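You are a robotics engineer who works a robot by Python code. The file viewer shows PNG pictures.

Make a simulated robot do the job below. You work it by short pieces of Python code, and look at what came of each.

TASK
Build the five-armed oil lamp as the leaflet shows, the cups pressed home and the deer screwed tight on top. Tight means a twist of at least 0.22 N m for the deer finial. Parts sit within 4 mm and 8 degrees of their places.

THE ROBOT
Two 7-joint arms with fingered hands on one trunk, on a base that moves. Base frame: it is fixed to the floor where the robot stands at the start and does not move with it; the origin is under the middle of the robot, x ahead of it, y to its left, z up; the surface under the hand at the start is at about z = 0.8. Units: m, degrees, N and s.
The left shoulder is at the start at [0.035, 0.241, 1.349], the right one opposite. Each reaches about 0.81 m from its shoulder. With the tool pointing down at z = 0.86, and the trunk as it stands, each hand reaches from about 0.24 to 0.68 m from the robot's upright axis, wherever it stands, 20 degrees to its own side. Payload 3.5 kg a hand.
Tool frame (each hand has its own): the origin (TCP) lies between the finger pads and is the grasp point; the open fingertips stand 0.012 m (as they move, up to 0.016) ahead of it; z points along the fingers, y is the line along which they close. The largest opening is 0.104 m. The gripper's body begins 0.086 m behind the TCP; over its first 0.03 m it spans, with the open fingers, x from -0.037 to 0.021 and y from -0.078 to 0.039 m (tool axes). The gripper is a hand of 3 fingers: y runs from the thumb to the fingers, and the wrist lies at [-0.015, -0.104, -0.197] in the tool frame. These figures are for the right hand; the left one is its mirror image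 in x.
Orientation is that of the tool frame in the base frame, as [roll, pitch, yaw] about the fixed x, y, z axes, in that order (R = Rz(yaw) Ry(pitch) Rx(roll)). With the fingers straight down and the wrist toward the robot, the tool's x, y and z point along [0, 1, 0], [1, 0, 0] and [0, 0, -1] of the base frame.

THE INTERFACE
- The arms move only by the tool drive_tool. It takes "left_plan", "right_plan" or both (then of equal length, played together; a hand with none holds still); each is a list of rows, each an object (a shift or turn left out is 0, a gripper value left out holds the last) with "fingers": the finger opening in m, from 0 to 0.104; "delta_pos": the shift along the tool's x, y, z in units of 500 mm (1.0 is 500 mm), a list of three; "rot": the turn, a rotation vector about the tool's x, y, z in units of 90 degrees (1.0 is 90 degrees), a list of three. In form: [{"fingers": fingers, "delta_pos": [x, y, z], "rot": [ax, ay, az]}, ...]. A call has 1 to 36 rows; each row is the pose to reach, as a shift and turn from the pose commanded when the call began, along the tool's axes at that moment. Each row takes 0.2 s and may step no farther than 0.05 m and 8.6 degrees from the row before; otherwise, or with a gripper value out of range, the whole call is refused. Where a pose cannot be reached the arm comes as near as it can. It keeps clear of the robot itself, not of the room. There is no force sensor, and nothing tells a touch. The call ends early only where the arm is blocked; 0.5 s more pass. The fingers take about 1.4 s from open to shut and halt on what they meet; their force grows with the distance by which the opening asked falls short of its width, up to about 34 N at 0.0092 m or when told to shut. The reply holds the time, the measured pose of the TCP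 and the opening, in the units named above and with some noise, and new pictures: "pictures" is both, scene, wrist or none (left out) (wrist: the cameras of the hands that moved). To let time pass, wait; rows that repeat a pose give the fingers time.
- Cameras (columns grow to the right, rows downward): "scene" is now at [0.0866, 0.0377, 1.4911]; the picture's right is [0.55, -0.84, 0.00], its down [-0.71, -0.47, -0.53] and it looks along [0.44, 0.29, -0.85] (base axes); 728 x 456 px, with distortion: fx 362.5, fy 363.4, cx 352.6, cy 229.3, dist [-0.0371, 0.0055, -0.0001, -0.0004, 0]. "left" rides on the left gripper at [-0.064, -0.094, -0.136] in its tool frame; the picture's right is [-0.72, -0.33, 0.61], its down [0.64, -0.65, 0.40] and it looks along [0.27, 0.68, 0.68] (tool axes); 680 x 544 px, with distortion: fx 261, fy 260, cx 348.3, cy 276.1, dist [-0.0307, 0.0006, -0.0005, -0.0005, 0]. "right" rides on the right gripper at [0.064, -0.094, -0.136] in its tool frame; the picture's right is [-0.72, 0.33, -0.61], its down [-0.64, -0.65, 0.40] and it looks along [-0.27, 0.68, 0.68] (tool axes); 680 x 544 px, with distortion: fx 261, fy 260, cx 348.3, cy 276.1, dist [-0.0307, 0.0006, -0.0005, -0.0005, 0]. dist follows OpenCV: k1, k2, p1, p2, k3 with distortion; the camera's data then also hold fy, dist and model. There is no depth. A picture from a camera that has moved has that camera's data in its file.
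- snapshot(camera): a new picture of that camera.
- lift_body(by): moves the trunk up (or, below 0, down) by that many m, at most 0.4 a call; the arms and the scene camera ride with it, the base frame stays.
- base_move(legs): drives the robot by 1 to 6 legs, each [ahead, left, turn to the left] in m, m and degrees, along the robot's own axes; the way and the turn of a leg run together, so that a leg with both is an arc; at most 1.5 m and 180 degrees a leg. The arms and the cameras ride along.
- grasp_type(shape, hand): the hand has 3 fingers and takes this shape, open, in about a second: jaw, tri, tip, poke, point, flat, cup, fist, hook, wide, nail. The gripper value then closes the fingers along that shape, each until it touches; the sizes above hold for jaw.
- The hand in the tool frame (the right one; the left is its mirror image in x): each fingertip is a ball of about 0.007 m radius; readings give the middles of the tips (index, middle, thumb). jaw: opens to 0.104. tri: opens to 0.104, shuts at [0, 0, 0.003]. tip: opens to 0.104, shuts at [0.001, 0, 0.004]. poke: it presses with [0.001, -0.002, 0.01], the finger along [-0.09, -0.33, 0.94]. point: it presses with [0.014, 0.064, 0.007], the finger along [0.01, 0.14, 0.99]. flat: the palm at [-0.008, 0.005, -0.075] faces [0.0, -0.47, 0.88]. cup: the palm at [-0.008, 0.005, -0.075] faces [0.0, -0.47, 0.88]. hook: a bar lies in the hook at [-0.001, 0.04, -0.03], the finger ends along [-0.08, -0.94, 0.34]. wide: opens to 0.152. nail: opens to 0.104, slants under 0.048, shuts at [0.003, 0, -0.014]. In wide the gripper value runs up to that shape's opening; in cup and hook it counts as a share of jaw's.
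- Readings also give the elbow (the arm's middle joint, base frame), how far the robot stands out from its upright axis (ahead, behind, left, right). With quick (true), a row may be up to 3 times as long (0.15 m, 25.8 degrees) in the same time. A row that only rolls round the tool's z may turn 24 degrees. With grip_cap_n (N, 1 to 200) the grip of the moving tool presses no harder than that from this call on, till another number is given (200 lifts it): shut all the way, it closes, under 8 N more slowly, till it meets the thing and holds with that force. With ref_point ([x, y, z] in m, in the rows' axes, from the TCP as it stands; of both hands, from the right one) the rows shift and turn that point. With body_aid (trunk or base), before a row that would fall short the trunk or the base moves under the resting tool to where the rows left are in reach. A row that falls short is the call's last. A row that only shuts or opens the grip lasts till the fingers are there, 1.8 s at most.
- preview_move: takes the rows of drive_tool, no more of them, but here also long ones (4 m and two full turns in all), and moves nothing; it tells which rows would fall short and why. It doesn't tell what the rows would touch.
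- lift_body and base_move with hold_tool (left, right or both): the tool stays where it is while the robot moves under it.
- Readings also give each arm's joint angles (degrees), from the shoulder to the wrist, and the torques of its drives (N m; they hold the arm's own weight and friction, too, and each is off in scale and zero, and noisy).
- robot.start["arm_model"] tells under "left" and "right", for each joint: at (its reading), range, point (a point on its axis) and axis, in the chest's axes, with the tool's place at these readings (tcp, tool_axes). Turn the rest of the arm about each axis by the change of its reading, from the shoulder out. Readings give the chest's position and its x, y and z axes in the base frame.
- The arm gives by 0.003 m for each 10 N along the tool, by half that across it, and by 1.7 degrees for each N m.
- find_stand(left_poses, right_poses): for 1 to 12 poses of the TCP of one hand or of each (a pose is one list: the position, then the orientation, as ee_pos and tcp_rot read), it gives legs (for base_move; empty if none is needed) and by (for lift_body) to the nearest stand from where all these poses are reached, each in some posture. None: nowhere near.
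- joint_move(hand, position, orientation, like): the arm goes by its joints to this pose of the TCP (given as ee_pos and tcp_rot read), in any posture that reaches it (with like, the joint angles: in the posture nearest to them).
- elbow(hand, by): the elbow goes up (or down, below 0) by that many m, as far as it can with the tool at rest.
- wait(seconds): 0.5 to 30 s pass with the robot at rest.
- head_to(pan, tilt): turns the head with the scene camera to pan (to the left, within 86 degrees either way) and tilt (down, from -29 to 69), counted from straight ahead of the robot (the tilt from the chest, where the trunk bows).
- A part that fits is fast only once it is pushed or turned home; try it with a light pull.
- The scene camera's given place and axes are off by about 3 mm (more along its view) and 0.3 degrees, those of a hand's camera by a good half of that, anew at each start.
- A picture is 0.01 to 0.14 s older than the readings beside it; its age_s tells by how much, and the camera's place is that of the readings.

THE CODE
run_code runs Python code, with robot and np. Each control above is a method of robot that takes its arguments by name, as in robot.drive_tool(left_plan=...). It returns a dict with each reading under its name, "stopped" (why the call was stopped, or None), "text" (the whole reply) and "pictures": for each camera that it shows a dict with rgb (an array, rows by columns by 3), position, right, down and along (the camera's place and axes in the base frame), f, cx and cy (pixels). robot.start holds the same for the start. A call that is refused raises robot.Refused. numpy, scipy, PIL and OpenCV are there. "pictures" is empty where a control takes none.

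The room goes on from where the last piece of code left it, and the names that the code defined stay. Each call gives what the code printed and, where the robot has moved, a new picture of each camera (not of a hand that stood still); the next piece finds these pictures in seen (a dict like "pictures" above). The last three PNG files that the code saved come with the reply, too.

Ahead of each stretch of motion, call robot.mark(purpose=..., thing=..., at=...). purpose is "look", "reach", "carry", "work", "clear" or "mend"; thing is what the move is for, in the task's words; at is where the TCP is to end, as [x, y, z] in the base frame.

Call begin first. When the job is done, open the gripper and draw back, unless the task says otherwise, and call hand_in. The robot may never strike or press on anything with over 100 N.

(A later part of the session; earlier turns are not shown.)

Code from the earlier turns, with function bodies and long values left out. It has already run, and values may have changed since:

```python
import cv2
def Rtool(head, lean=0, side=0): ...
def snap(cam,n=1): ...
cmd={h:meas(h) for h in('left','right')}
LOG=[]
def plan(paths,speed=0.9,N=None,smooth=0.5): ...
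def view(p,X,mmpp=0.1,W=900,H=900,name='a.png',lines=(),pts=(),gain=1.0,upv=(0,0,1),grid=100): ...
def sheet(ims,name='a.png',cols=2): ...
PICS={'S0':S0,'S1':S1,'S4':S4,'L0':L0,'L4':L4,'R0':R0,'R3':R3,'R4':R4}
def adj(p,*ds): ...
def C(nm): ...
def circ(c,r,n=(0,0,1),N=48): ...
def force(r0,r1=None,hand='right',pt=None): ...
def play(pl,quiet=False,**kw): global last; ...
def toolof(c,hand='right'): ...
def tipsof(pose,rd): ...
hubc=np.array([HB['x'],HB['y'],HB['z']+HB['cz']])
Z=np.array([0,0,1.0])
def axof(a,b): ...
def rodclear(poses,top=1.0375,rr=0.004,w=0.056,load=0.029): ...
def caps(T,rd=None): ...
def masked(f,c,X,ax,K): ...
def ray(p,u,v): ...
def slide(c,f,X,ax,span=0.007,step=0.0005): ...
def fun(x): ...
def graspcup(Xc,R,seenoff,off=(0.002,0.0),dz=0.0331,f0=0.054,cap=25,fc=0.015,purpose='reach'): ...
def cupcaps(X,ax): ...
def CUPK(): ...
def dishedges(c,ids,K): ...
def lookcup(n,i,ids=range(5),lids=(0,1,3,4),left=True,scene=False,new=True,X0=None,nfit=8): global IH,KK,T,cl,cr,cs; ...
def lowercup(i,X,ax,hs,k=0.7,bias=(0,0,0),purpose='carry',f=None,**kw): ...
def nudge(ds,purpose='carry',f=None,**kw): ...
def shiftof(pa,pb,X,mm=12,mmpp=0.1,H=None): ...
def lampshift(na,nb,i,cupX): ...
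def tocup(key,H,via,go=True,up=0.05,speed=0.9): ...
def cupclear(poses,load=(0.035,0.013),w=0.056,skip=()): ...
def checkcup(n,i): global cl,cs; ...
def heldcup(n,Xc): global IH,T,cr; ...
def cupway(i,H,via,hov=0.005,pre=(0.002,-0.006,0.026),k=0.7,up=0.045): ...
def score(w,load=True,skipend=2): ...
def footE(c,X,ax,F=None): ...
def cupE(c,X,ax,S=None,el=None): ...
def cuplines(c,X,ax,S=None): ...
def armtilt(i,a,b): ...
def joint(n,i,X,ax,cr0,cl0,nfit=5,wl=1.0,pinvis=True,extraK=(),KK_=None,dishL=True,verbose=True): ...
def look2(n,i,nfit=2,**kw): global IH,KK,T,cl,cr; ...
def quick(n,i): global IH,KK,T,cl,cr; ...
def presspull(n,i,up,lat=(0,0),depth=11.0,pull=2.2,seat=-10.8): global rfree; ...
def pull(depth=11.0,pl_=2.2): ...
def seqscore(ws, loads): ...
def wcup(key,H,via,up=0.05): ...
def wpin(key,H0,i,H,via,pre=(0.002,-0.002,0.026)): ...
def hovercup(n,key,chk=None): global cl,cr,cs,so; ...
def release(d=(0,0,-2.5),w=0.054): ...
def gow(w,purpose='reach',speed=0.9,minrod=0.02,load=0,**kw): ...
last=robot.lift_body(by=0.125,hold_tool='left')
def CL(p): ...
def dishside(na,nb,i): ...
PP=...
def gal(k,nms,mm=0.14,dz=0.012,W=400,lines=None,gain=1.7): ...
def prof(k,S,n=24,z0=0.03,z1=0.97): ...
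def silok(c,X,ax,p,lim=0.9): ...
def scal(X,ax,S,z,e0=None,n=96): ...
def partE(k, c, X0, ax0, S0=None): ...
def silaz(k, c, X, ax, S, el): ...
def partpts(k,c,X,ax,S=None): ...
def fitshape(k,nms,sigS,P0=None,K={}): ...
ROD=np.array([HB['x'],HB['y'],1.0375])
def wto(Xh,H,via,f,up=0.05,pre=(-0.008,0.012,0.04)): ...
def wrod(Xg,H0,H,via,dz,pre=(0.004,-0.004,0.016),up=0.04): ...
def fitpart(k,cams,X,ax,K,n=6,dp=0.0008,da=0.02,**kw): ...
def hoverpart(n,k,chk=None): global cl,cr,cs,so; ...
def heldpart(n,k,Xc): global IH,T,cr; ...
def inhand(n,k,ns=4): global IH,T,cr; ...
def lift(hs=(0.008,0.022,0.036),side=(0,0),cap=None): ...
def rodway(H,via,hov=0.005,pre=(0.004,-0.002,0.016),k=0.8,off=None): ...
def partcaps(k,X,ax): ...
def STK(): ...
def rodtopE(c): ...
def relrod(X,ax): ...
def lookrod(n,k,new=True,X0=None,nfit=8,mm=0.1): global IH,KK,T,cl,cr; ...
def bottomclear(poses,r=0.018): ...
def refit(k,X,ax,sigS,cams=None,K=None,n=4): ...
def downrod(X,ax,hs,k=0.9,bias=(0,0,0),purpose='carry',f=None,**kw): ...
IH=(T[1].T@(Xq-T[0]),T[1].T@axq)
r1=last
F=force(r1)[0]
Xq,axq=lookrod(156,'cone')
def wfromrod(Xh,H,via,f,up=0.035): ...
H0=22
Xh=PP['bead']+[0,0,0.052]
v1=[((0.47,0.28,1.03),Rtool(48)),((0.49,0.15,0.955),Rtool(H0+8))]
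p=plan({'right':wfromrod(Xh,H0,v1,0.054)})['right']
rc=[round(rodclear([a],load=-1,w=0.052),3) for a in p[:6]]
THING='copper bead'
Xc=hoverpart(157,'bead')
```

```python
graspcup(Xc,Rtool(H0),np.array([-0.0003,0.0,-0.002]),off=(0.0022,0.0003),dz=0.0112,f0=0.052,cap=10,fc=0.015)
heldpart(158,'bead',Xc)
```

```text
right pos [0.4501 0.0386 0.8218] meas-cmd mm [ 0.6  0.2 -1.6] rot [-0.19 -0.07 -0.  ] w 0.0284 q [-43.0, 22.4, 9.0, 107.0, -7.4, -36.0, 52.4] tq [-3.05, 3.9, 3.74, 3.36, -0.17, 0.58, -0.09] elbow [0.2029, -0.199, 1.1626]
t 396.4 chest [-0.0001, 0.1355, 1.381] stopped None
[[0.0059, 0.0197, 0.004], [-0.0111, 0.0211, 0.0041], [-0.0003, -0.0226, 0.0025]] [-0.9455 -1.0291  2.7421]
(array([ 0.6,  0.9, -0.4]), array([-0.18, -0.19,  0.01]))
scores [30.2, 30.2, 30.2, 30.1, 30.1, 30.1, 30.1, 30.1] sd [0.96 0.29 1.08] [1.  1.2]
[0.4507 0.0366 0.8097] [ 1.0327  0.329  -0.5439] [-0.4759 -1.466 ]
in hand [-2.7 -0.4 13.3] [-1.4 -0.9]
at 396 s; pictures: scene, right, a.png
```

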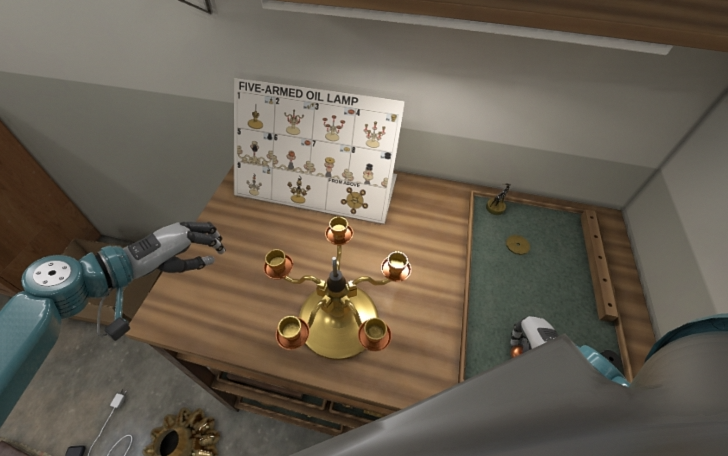

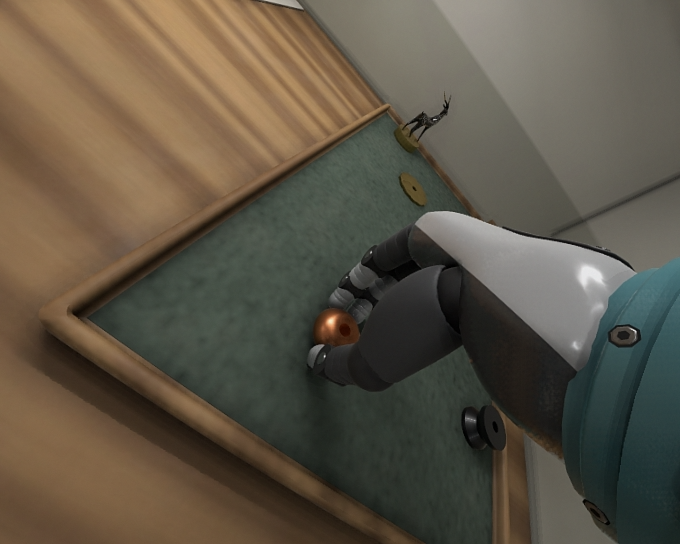

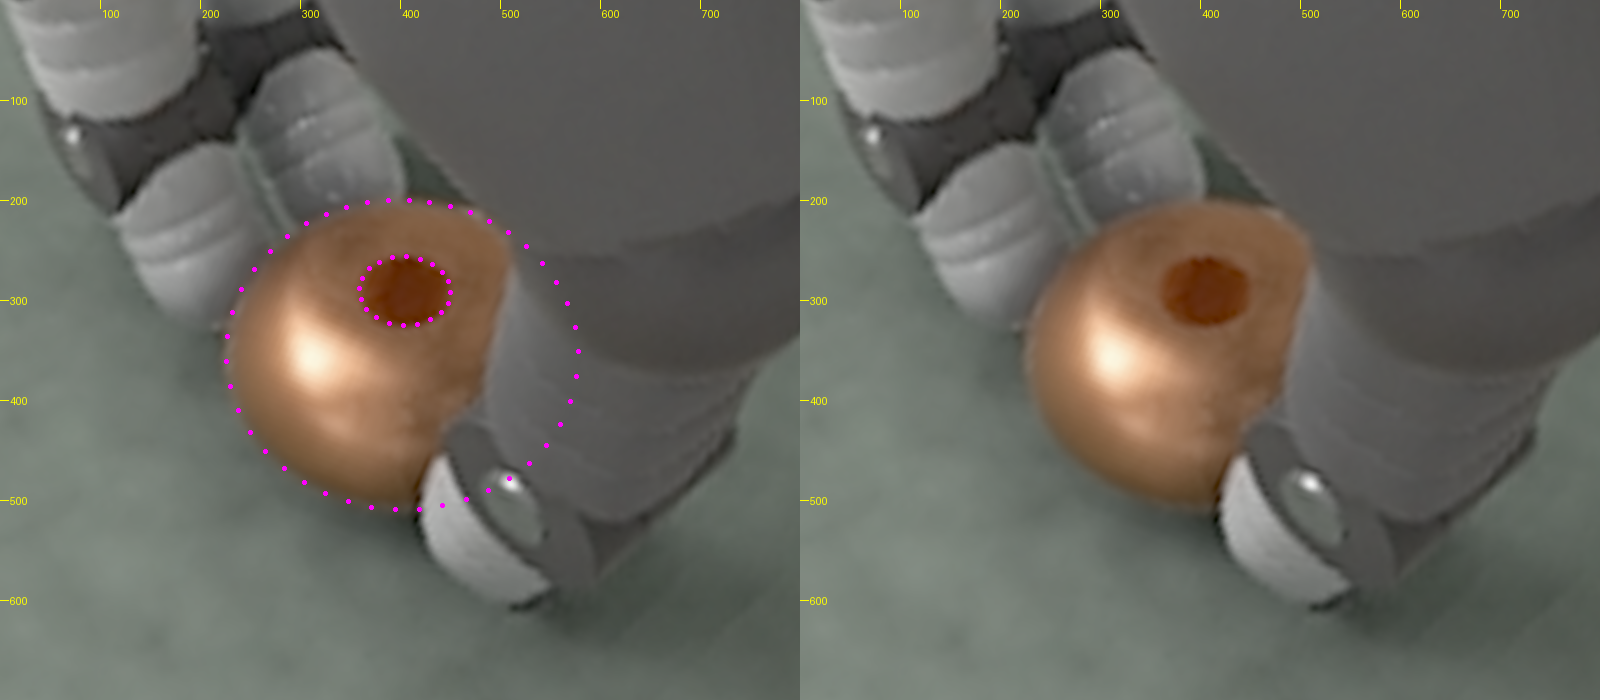

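```python
lift(); inhand(159,'bead')
```

```text
right pos [0.4486 0.0381 0.8582] meas-cmd mm [-0.9 -0.3 -1.2] rot [-0.09 -0.04 -0.2 ] w 0.0176 q [-47.1, 24.3, 11.4, 115.6, -4.4, -41.2, 52.0] tq [-3.6, 4.66, 4.05, 3.8, -0.16, 0.55, -0.08] elbow [0.2072, -0.2131, 1.1806]
t 397.5 chest [0.0, 0.1354, 1.381] stopped None
scores [21.4, 17.8, 17.7, 17.6, 17.6, 16.8, 16.7, 16.6] sd [1.02 0.75 1.3 ] [2.6 2.7]
in hand [-4.8 -4.9 16.5] [-2. -2.] [[0.006, 0.0149, 0.0042], [-0.0106, 0.0151, 0.004], [0.0007, -0.015, 0.0015]]
at 398 s; pictures: scene, right, a.png
```

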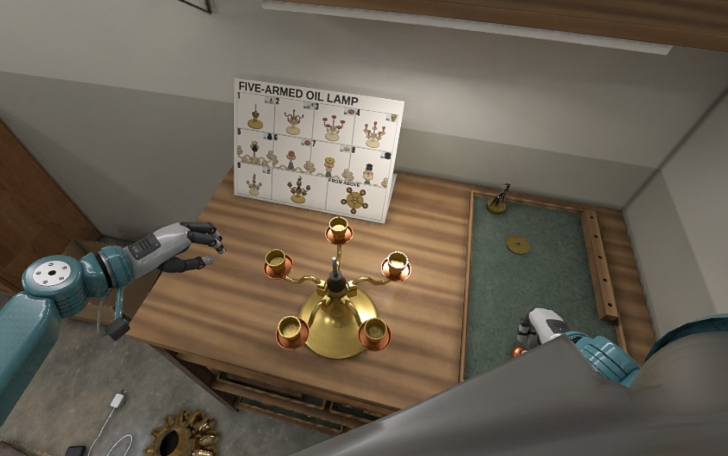

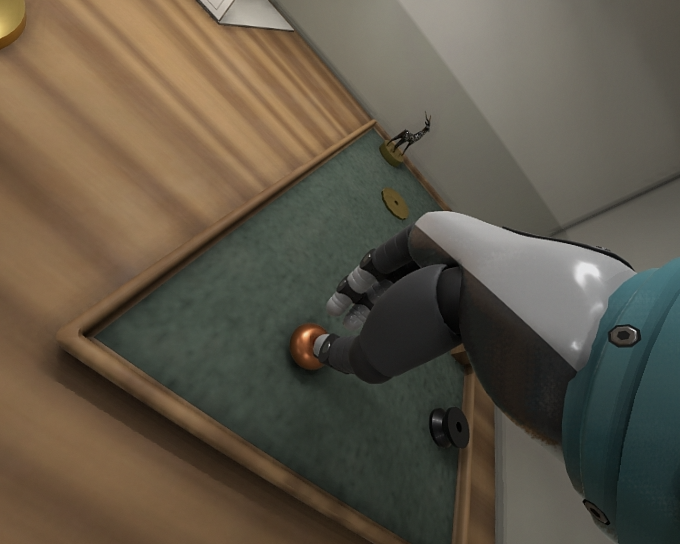

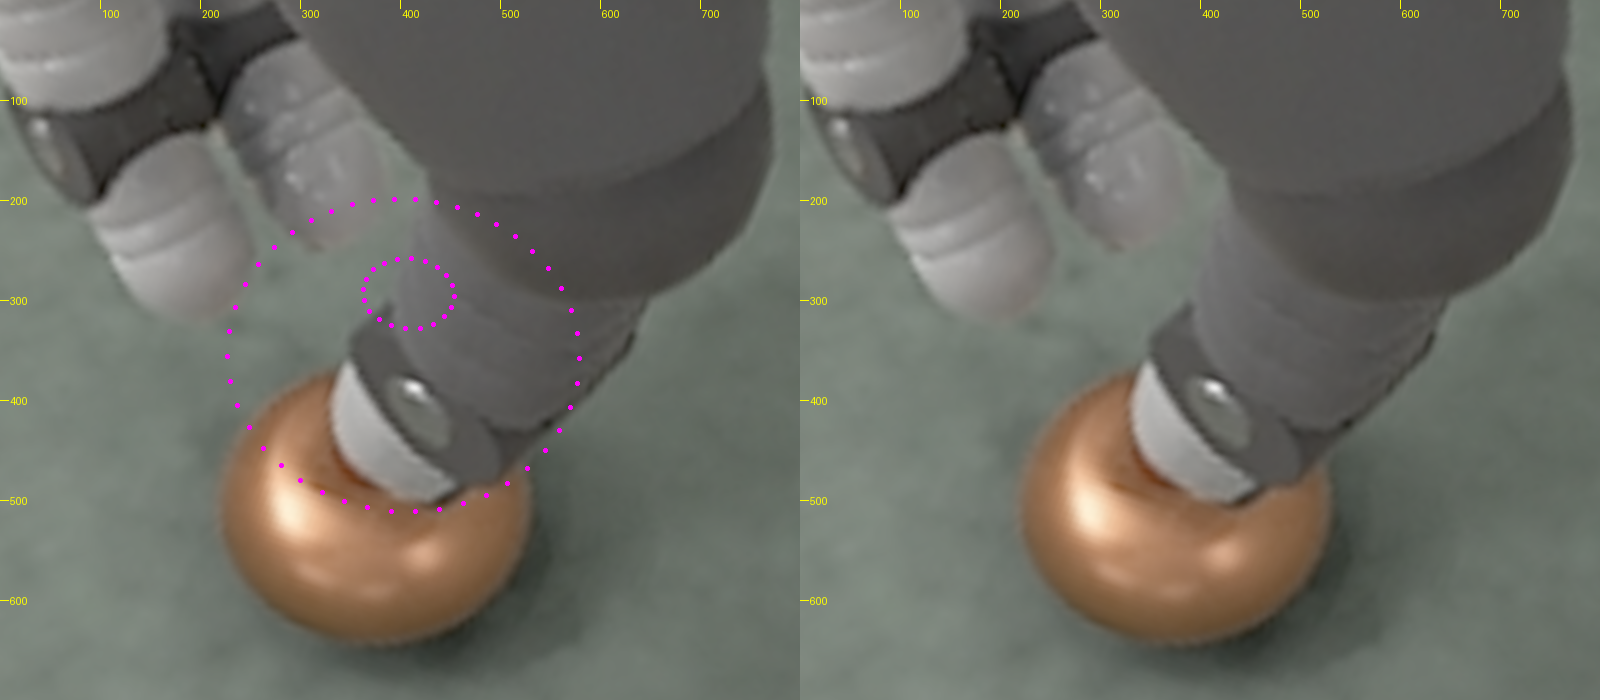

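```python
cr=C('R159'); KK=caps(toolof(cr)); X0=PP['bead']
f=masked(partE('bead',cr,X0,Z),cr,X0,Z,KK); X1=slide(cr,f,X0,Z,span=0.009); X1=cr['position']+(X1-cr['position'])*(X0[2]-cr['position'][2])/(X1[2]-cr['position'][2])
Xb,axb=fitpart('bead',[cr],X1,Z,KK,dp=0.0006,da=0,sp=0.0012,sa=0.003); print(Xb,(Xb-X0)*1000)
ims=[view(cr,Xb+[0,0,0.009],0.1,700,700,None,gain=1.6,pts=partpts('bead',cr,Xb,axb))['im']]
def rdat(t): return [r for cm,r in LOG if abs(r['time']-t)<0.06][0]
for n,t in((154,385.3),(146,368.4),(114,296.2)):
    c=C('R%d'%n); T=toolof(c); rd=rdat(t); tp=tipsof(T,rd); nb='L145' if n>144 else 'L84'; c2=dict(C(nb)); c2['rgb']=PICS['L%d'%n]['rgb']; c2['f32']=PICS['L%d'%n]['f32']
    c2=adj(c2,np.array([-0.0005,-0.0008,0.0007,*np.radians([-0.11,0.12,-0.03])])) if n==154 else c2
    L=[circ(p,0.007,(c2['position']-p)/np.linalg.norm(c2['position']-p)) for p in tp]
    ims.append(view(c2,T[0],0.1,700,700,None,gain=1.5,lines=L,pts=tp+[T[0]])['im'])
sheet(ims,'a.png',2)
```

```text
scores [27.4, 27.4, 27.4, 27.4, 27.3, 27.3] sd [0.38 0.14 0.68] [0.2 0.2]
[0.4491 0.0349 0.8094] [-1.6074 -0.9783 -0.4102]
at 398 s; pictures: a.png
```

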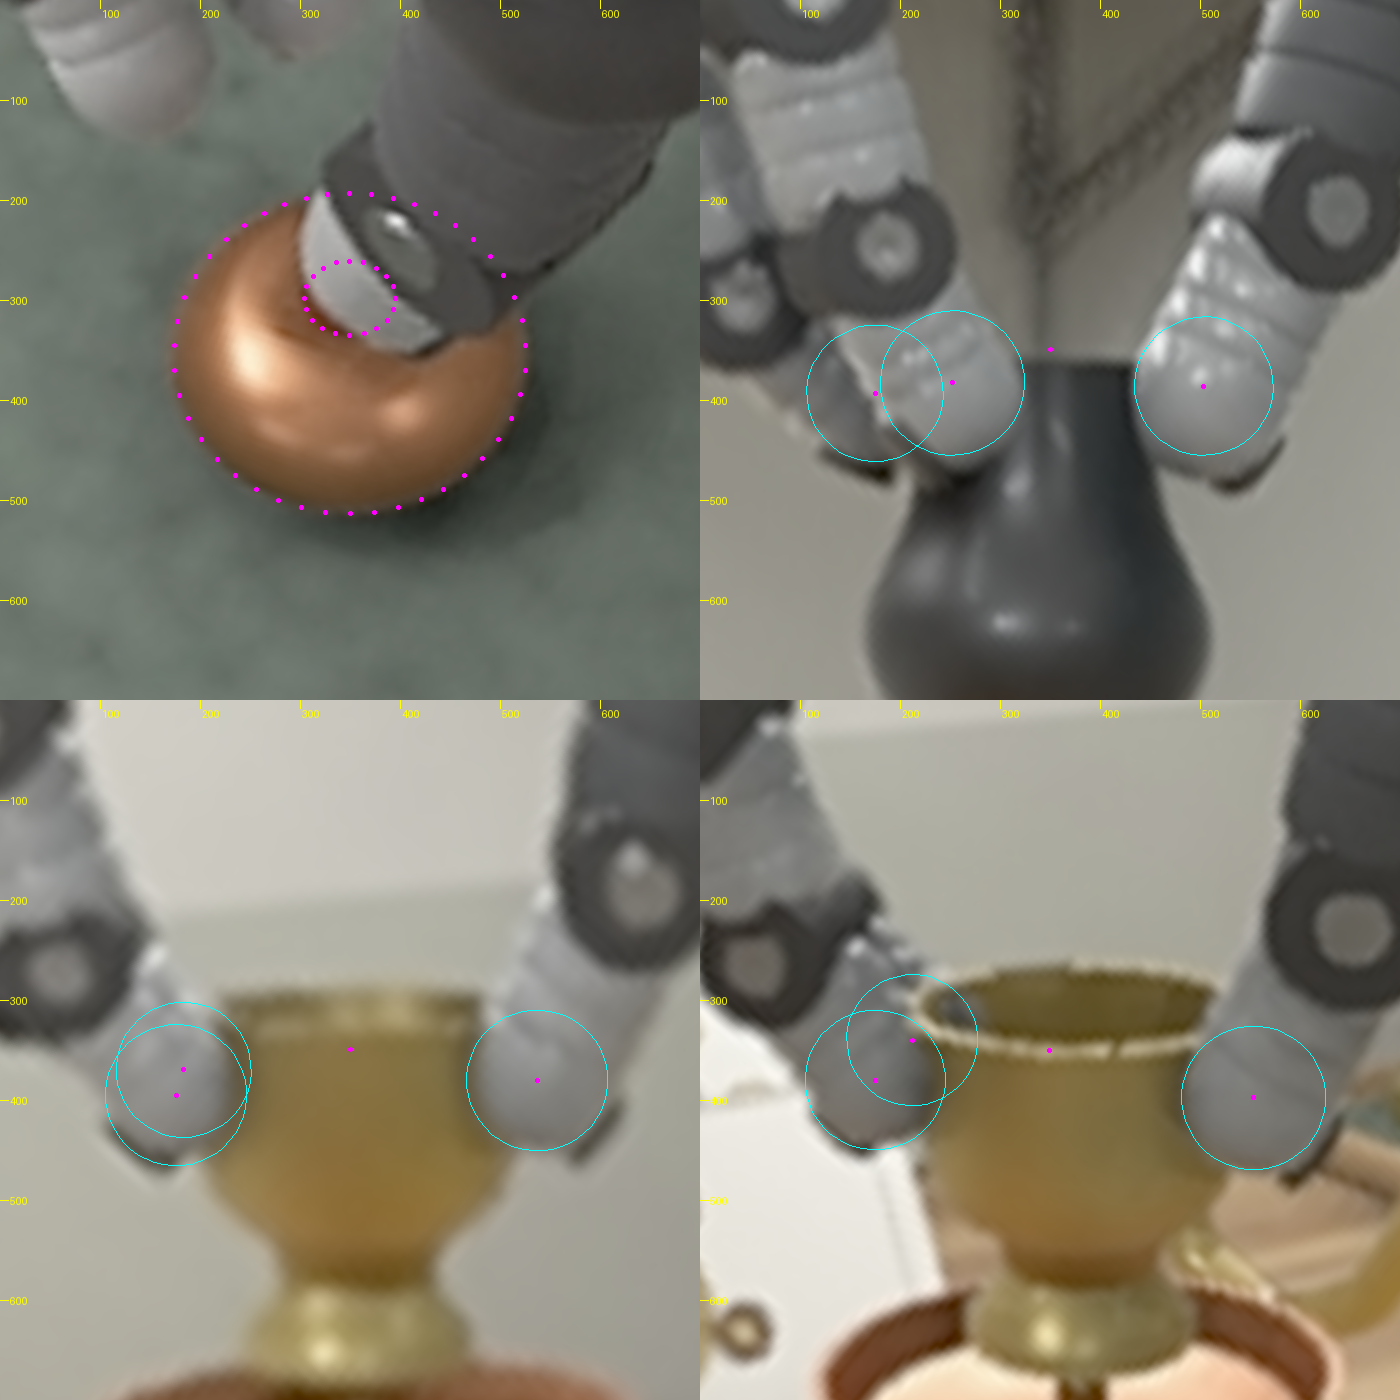

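```python
R=Rtool(H0,2.0); Xg=Xb*[1,1,0]+[0,0,0.8196]+R[:,0]*0.0022+R[:,1]*0.0002-np.array([0.0003,0.0006,0]); Xg[2]=0.8196
X=cmd['right'][0]; robot.mark(purpose='mend',thing=THING,at=Xg.tolist())
rows=[(X+(Xg-X)*0.08,R,0.04),(X+(Xg-X)*0.25,R,0.05),(X+(Xg-X)*0.55,R,0.05),(Xg+[0,0,0.007],R,0.05),(Xg+[0,0,0.002],R,0.05),(Xg,R,0.05)]
r0=last; play({'right':rows}); print(force(r0)[0],last['right_fingertips'])
heldpart(160,'bead',Xb)
```

```text
right pos [0.4475 0.0359 0.8211] meas-cmd mm [-0.7 -0.5  1.5] rot [0.2 0.3 0. ] w 0.0474 q [-43.5, 20.1, 10.1, 106.3, -9.3, -33.0, 52.0] tq [-3.12, 4.02, 2.42, 2.09, 0.05, 0.44, -0.13] elbow [0.1931, -0.1965, 1.1619]
t 399.0 chest [-0.0004, 0.1355, 1.381] stopped None
[-2.3188 -2.5894  9.5661] [[0.0057, 0.0324, 0.0039], [-0.0106, 0.0326, 0.0044], [0.0001, -0.033, 0.0033]]
(array([0. , 1. , 2.1]), array([0.07, 0.3 , 0.08]))
scores [40.3, 40.2, 40.2, 40.2, 39.5, 16.5, 11.7, 10.2] sd [0.61 0.22 0.61] [0.7 0.9]
[0.4496 0.0356 0.8111] [0.5025 0.7017 1.7038] [-0.4105 -1.1153]
in hand [-2.3  0.3 10.6] [-0.7  0.9]
at 399 s; pictures: scene, right, a.png
```

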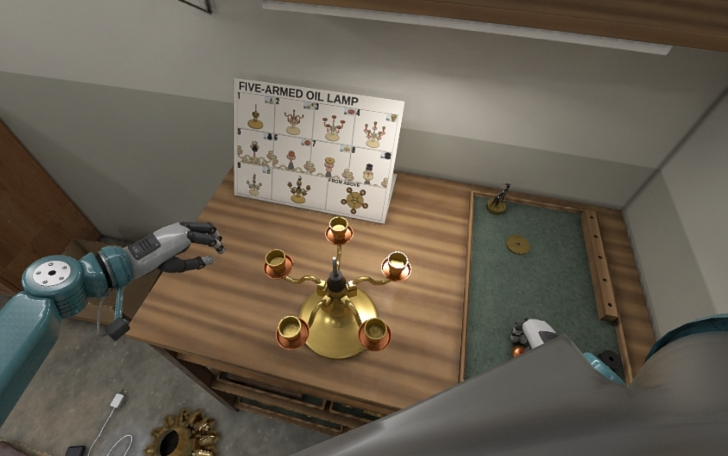

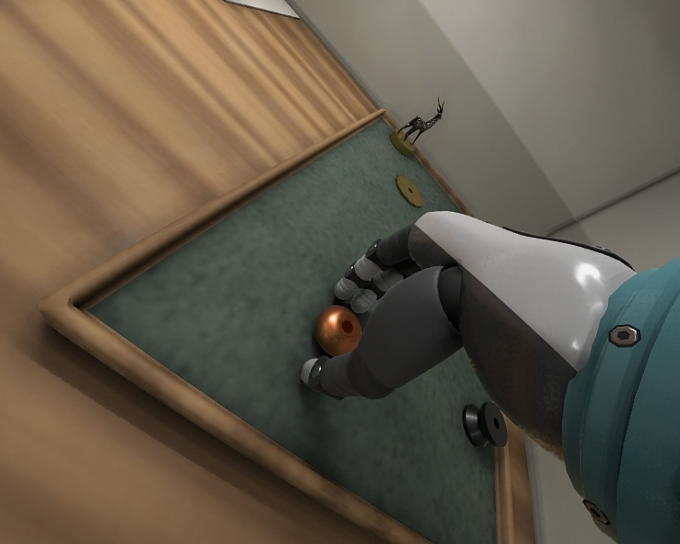

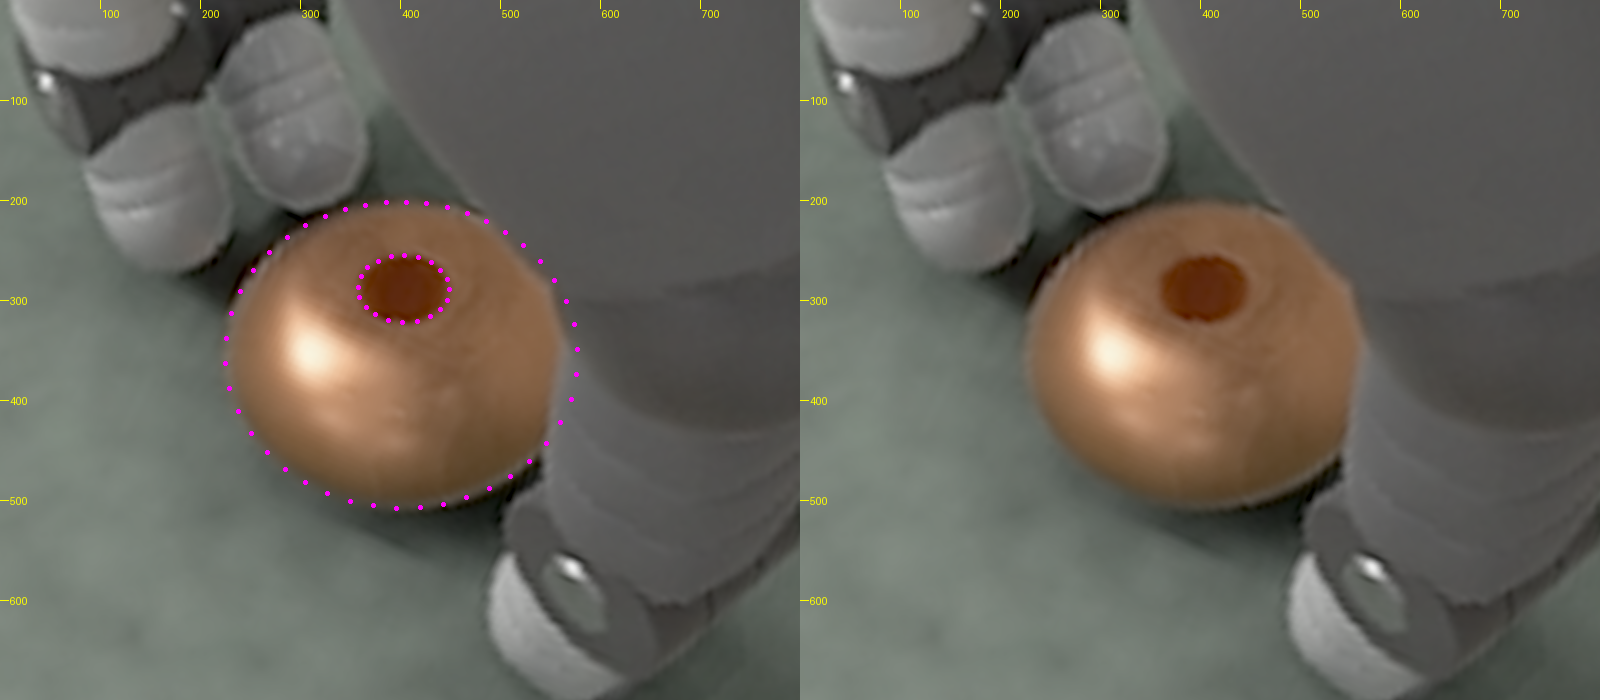

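```python
X,R=cmd['right']; X1=X+[0,0,0.0012]; robot.mark(purpose='mend',thing=THING,at=(X1+[0,0,0.012]).tolist())
r0=last; play({'right':[(X1,R,0.05),(X1,R,0.015)]},grip_cap_n=8); print(force(r0)[0],last['right_fingertips'])
heldpart(161,'bead',Xb)
```

```text
right pos [0.4466 0.0351 0.8205] meas-cmd mm [-1.6 -1.3 -0.3] rot [-0.    0.54  0.  ] w 0.0269 q [-43.6, 20.1, 10.1, 106.5, -9.3, -33.1, 52.0] tq [-2.78, 3.53, 3.42, 2.53, -0.23, 0.62, -0.11] elbow [0.1931, -0.1965, 1.1619]
t 400.3 chest [-0.0005, 0.1354, 1.381] stopped None
[-1.4935  0.1555 -1.6757] [[0.006, 0.02, 0.0037], [-0.011, 0.0209, 0.0039], [0.0003, -0.0228, 0.003]]
(array([-1.7, -0.2,  1. ]), array([-0.07,  0.46,  0.05]))
scores [32.3, 32.3, 32.3, 32.3, 32.3, 32.3, 32.2, 32.2] sd [0.91 0.33 0.96] [1.2 1.3]
[0.4476 0.0335 0.8094] [-1.4554 -1.3246  0.0725] [ 0.433  -1.8103]
in hand [-2.9 -0.3 12.4] [-1.7  1.3]
at 400 s; pictures: scene, right, a.png
```

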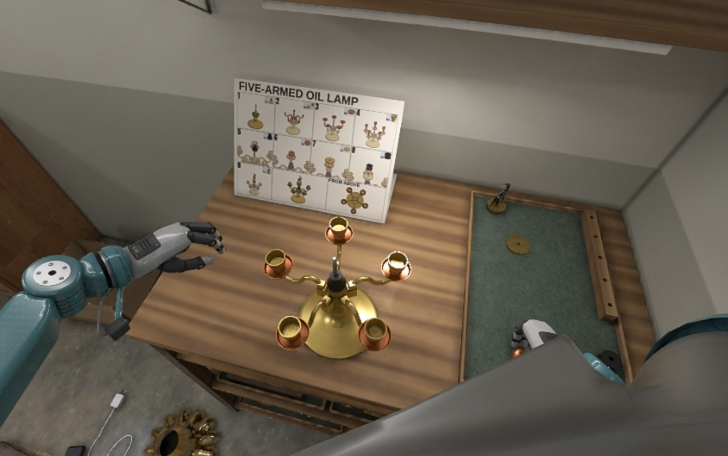

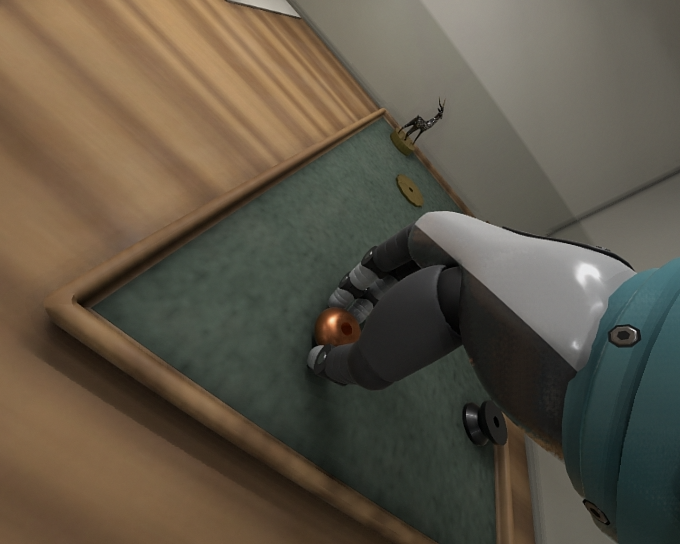

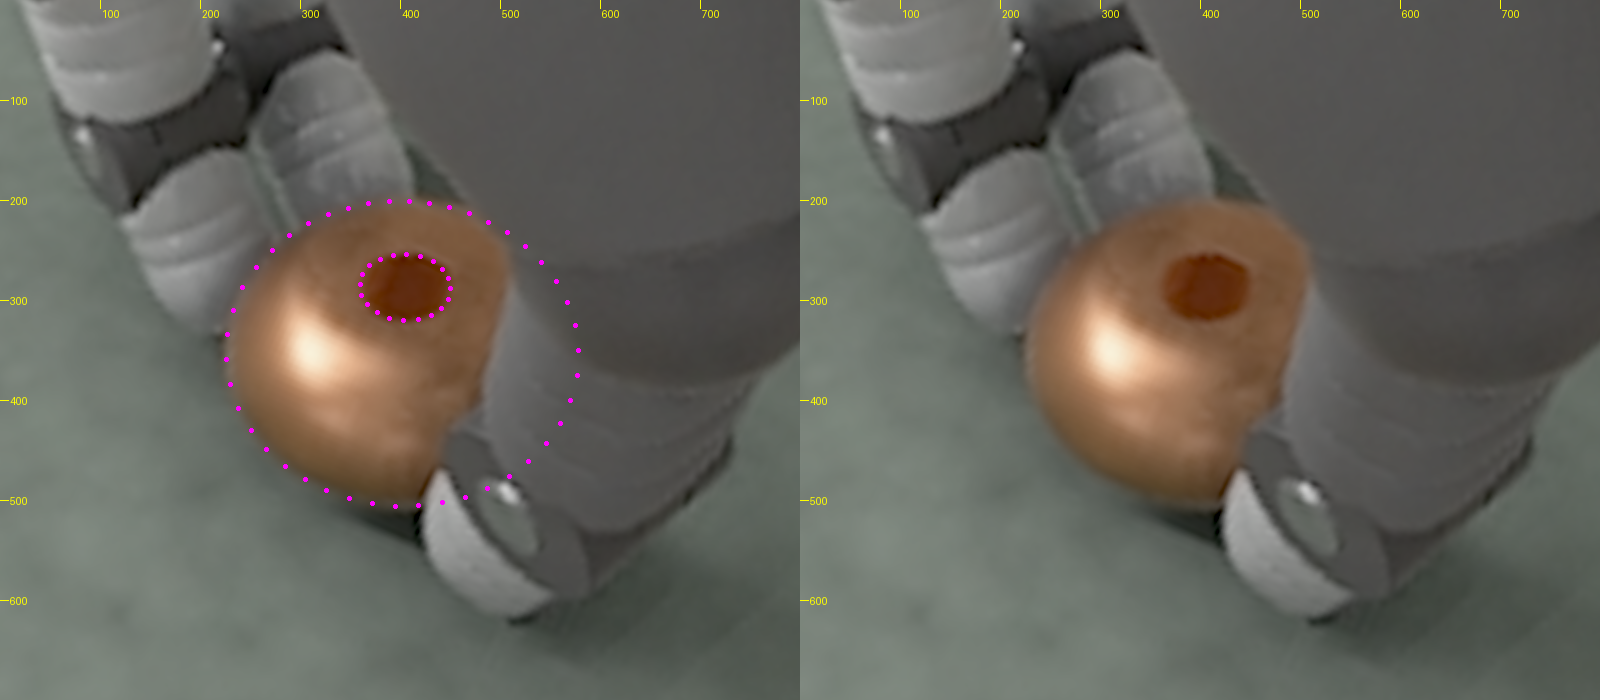

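```python
lift((0.003,0.008,0.013)); inhand(162,'bead')
```

```text
right pos [0.4477 0.0362 0.8331] meas-cmd mm [-0.5 -0.2 -0.7] rot [0.11 0.26 0.1 ] w 0.0269 q [-45.2, 21.1, 10.5, 109.6, -8.8, -34.9, 52.7] tq [-2.63, 3.64, 3.91, 3.42, -0.08, 0.75, -0.11] elbow [0.1944, -0.2023, 1.1695]
t 401.3 chest [0.0005, 0.1362, 1.3801] stopped None
scores [26.7, 26.7, 26.7, 26.6, 26.6, 26.6, 26.6, 26.5] sd [0.9  0.37 0.95] [1.2 1.4]
in hand [-2.7  0.2 12.9] [-3.3  1.9] [[0.006, 0.02, 0.0037], [-0.011, 0.0224, 0.0039], [0.0003, -0.0228, 0.003]]
at 401 s; pictures: scene, right, a.png
```

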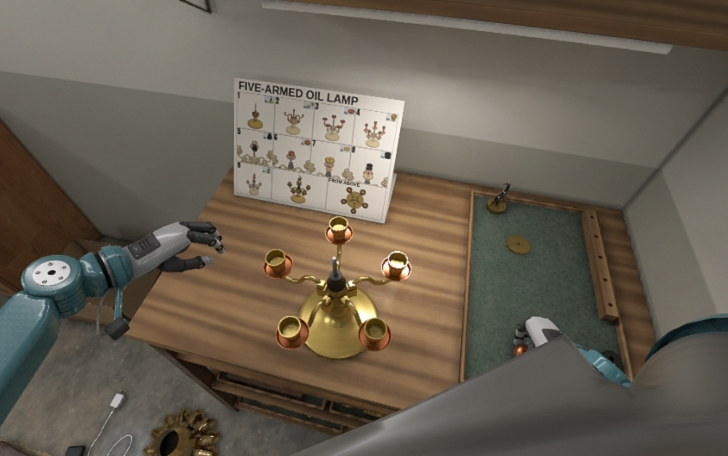

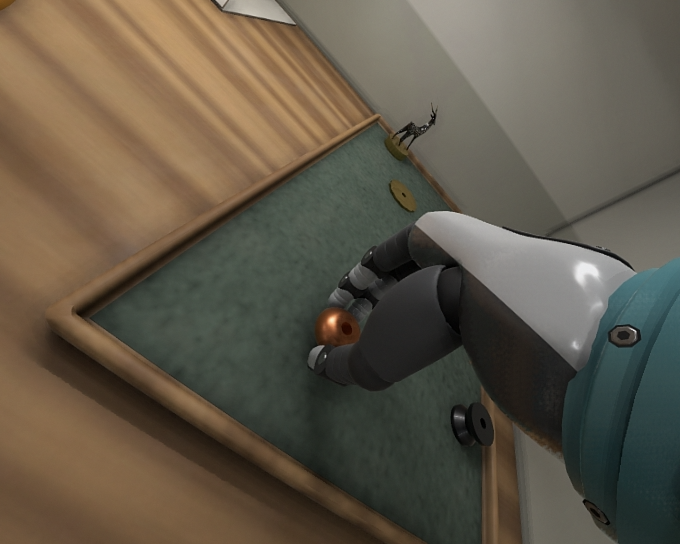

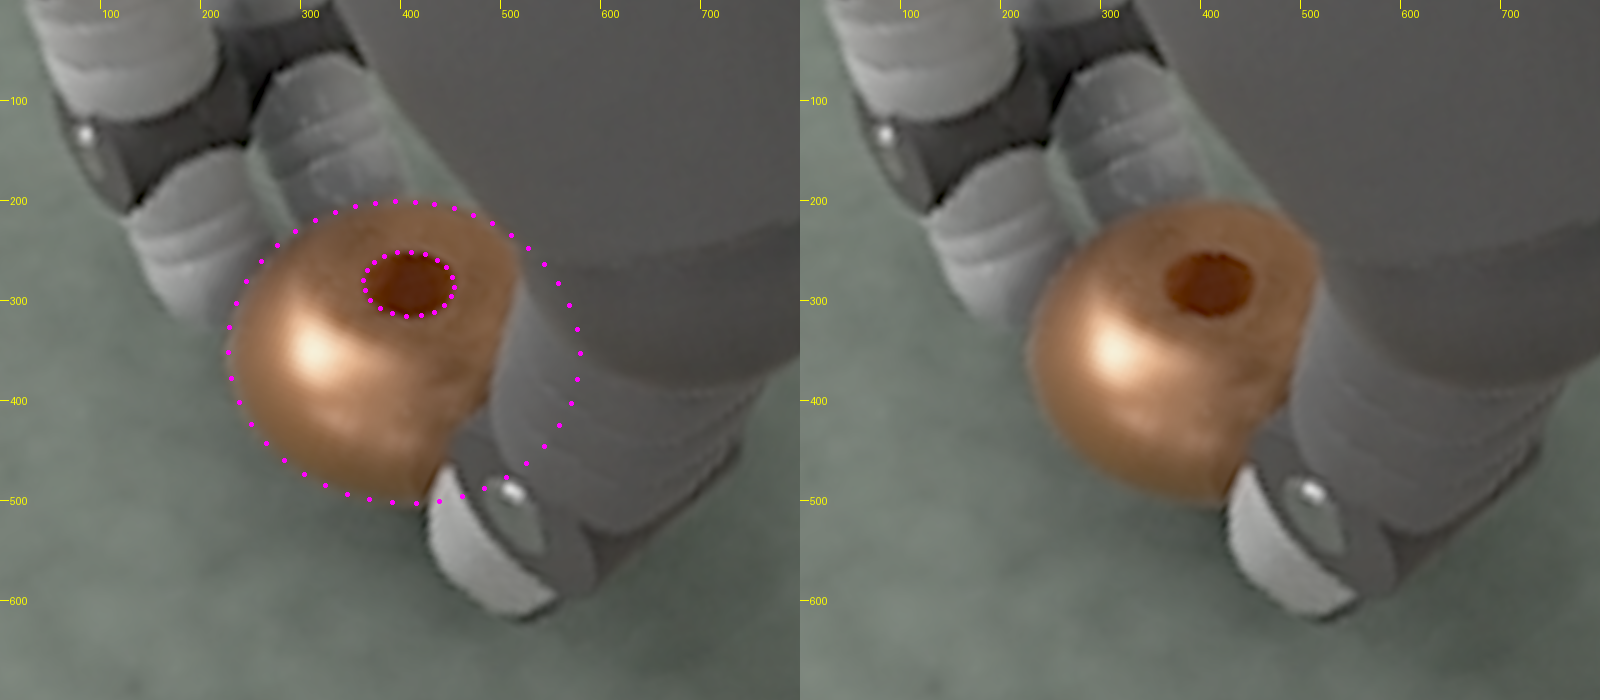

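```python
last=robot.wait(seconds=2.0); print(last['right_width']); inhand(163,'bead')
def rshift(na,nb,pt,mm=8,mmpp=0.05):
    ca=C('R%d'%na); cb=dict(ca); cb['rgb']=PICS['R%d'%nb]['rgb']; cb['f32']=PICS['R%d'%nb]['f32']; Ta=toolof(ca); X=Ta[0]+Ta[1]@np.array(pt); N=int(2*mm/mmpp)
    a=view(ca,X,mmpp,N,N,None,grid=0)['rgb'].astype(np.float32); b=view(cb,X,mmpp,N+200,N+200,None,grid=0)['rgb'].astype(np.float32)
    r=cv2.matchTemplate(b,a,cv2.TM_CCOEFF_NORMED); _,mx,_,loc=cv2.minMaxLoc(r); return (round((loc[0]-100)*mmpp,2),round(-(loc[1]-100)*mmpp,2),round(mx,2))
for a,b in((161,162),(162,163)): print(a,b,'hole',rshift(a,b,IH[0]+IH[1]*0.018,6),'edge',rshift(a,b,IH[0]+IH[1]*0.009+[0.017,-0.002,0],5))
```

```text
0.0275
scores [28.0, 28.0, 28.0, 28.0, 27.9, 27.9, 27.9, 27.9] sd [0.9  0.35 0.94] [1.1 1.3]
in hand [-3.   0.5 13.6] [-2.5  1.7] [[0.006, 0.02, 0.0037], [-0.0116, 0.0214, 0.0048], [-0.0003, -0.0235, 0.0036]]
161 162 hole (-0.25, 0.05, 0.99) edge (0.0, 0.0, 0.98)
162 163 hole (0.05, -0.15, 0.99) edge (-0.1, -0.1, 1.0)
at 403 s; pictures: scene, a.png
```

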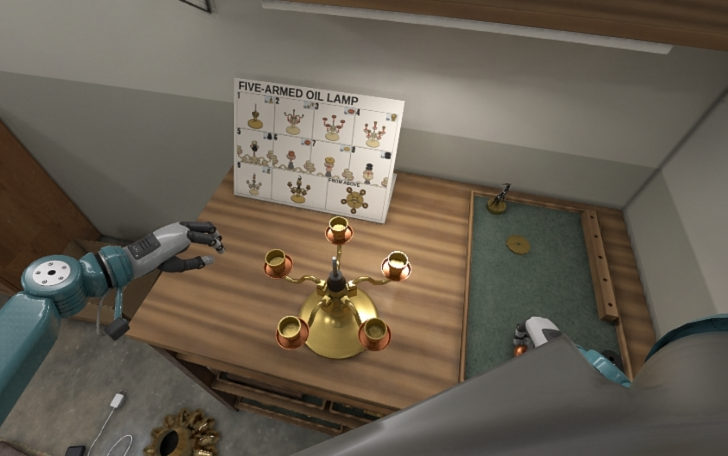

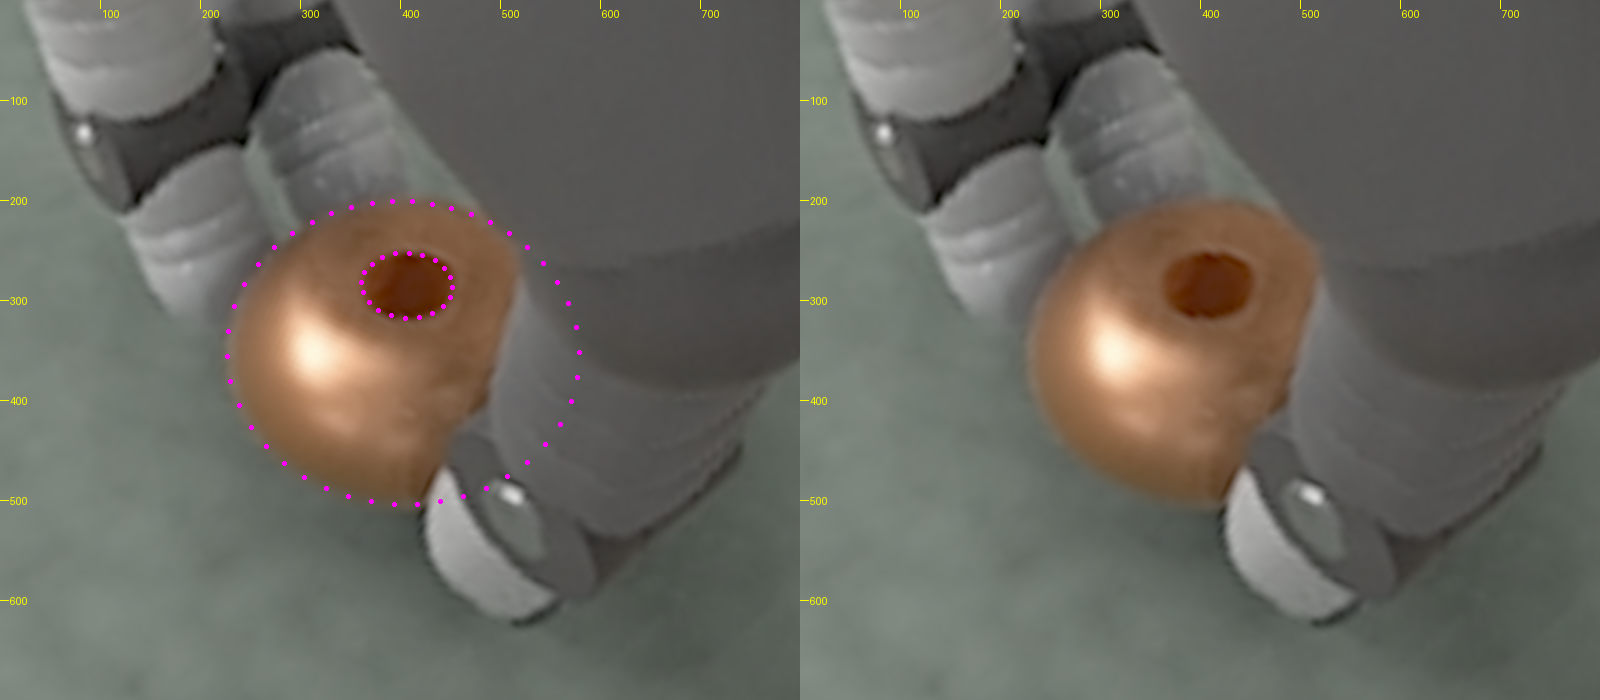

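```python
for n in(164,165):
    last=robot.wait(seconds=2.5); PICS['R%d'%n]=snap('right',5); print(last['time'],last['right_width'],last['right_fingertips'])
for a,b in((161,162),(162,163),(163,164),(164,165),(162,165)): print(a,b,'hole',rshift(a,b,IH[0]+IH[1]*0.018,6,0.025),'edge',rshift(a,b,IH[0]+IH[1]*0.009+[0.017,-0.002,0],5,0.025),'thumb',rshift(a,b,[0,-0.03,-0.008],6,0.025),'index',rshift(a,b,[0.008,0.024,-0.004],6,0.025))
sheet([view(C('R%d'%n),toolof(C('R%d'%n))[0],0.1,700,700,None,gain=1.7)['im'] for n in(162,165)],'a.png',2)
```

```text
405.8 0.0275 [[0.006, 0.02, 0.0037], [-0.0116, 0.0214, 0.0048], [-0.0003, -0.0235, 0.0036]]
408.3 0.0275 [[0.006, 0.02, 0.0037], [-0.0116, 0.0214, 0.0048], [-0.0003, -0.0235, 0.0036]]
161 162 hole (-0.25, 0.05, 0.99) edge (0.0, 0.0, 0.98) thumb (0.2, 0.18, 0.98) index (-0.38, -0.23, 0.97)
162 163 hole (0.05, -0.12, 0.99) edge (-0.08, -0.12, 1.0) thumb (0.05, -0.38, 0.99) index (0.08, -0.08, 0.99)
163 164 hole (0.0, 0.0, 1.0) edge (0.0, 0.0, 1.0) thumb (0.0, 0.0, 1.0) index (0.0, 0.0, 1.0)
164 165 hole (0.0, 0.0, 1.0) edge (0.0, 0.0, 1.0) thumb (0.0, 0.0, 1.0) index (0.0, 0.0, 1.0)
162 165 hole (0.05, -0.15, 0.99) edge (-0.08, -0.12, 1.0) thumb (0.05, -0.4, 0.99) index (0.05, -0.08, 0.99)
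at 408 s; pictures: scene, a.png
```

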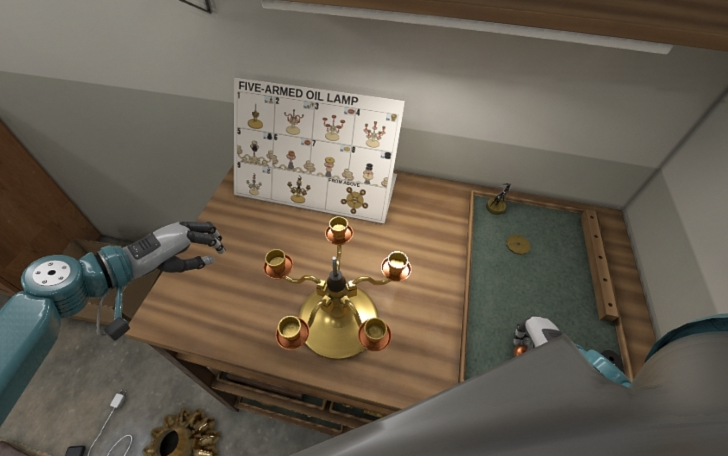

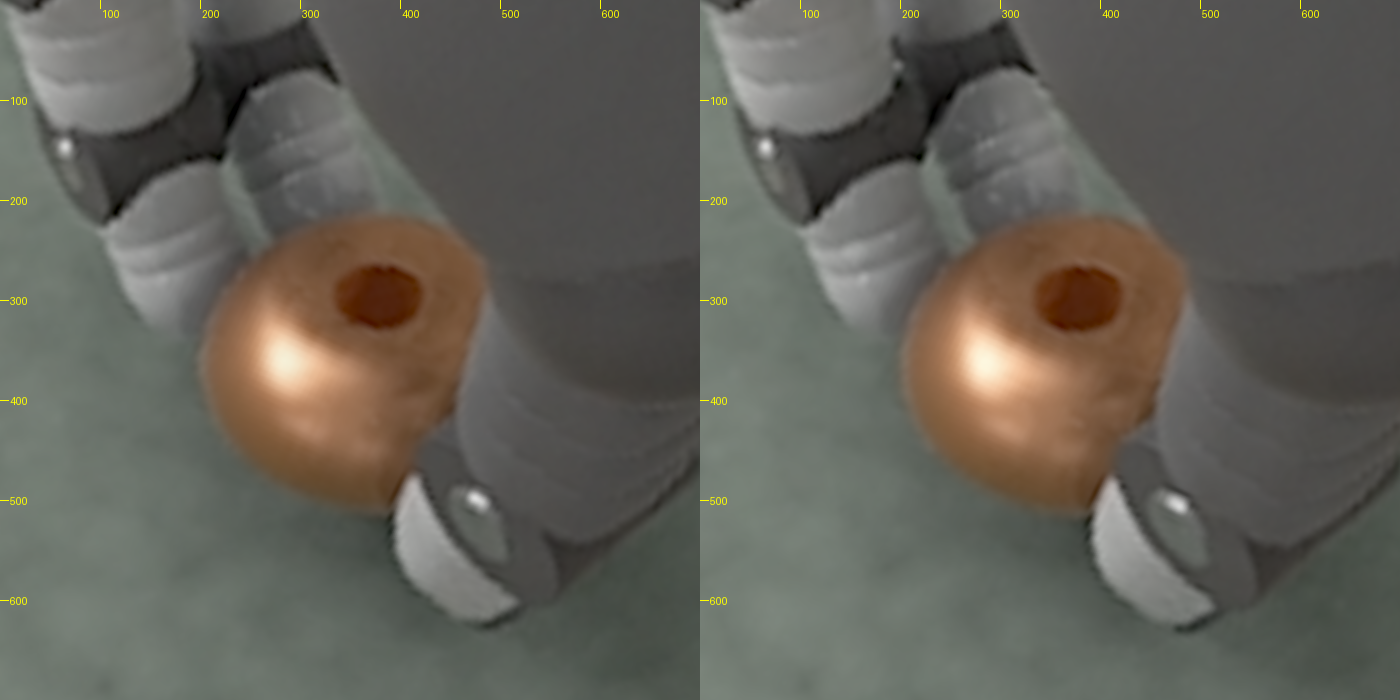

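```python
IH=(np.array([-0.0029,0.0002,0.0134]),np.array([-0.04,0.03,-1.0])/np.linalg.norm([-0.04,0.03,-1.0]))
Rl=lambda h:Rtool(h,2.0)
v2=[((0.455,0.05,0.87),Rl(H0+1)),((0.485,0.14,0.94),Rl(H0+8)),((0.475,0.28,1.03),Rl(48)),((0.385,0.365,1.068),Rl(64))]
OFF=np.array([0.0002,0.0018,-0.0012])
w=rodway(68,v2); print(score(w)); p=plan({'right':w},speed=0.65)['right']; print(bottomclear(p),np.array([a[0] for a in p[-5:]]).round(4))
pl=gow(w,'carry',speed=0.65,minrod=-1); print(last['right_fingertips'])
if last['right_width']>0.022: Xq,axq=lookrod(166,'bead')
```

```text
{'n': 15, 'marg': np.float64(14.8), 'q2': 41, 'v': np.float64(-0.272), 'rod': np.float64(-0.012), 'cups': np.float64(0.024), 'end': array([ 20.,  23., -38., 128.,  10., -94.,  32.])}
0.006199999999999761 [[0.3984 0.3505 1.0614]
 [0.3728 0.3661 1.0675]
 [0.3442 0.3768 1.0679]
 [0.3265 0.3825 1.061 ]
 [0.3203 0.3846 1.057 ]]
19 rows; every row is in reach
right fingertips at the last pose, as now bent (base frame): [[0.322, 0.405, 1.052], [0.338, 0.399, 1.053], [0.311, 0.362, 1.052]]
rod 0.008
right pos [0.3196 0.385  1.056 ] meas-cmd mm [-0.7  0.4 -1. ] rot [ 0.06  0.34 -0.18] w 0.0261 q [18.8, 22.0, -36.4, 128.0, 9.4, -93.7, 31.4] tq [7.31, 0.55, 3.74, 3.5, -0.23, 0.87, -0.06] elbow [0.349, 0.043, 1.1106]
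t 412.5 chest [0.0004, 0.1361, 1.3803] stopped None
[[0.006, 0.0193, 0.0043], [-0.0116, 0.0214, 0.0048], [0.0001, -0.0246, 0.004]]
edge rms px 0.36 used ['217/259'] max prior dev 1.8
R166 [ 1.2 -1.5 -0.1] [ 0.01 -0.22  0.01]
edge rms px 0.31 used ['143/165'] max prior dev 0.8
L166 [-0.1 -0.6 -0. ] [-0.06 -0.03 -0.03]
by hand: bottom - rod top mm [-1.26 -0.98  5.4 ] tilt [1.  0.2]
scores [43.8, 42.7, 42.6, 42.6, 42.4, 42.4, 42.4, 42.3] sd [0.19 0.18 0.11] [0.8 0.6]
bottom - rod top mm [-0.34 -1.08  3.85] tilt [0.2 0.1]
seen-cmd (array([-0.9,  0.8, -0.8]), array([-0.03,  0.5 ,  0.11])) in hand [-3.7  0.4 15. ] [-1.5  1.3]
at 412 s; pictures: scene, right, a.png
```

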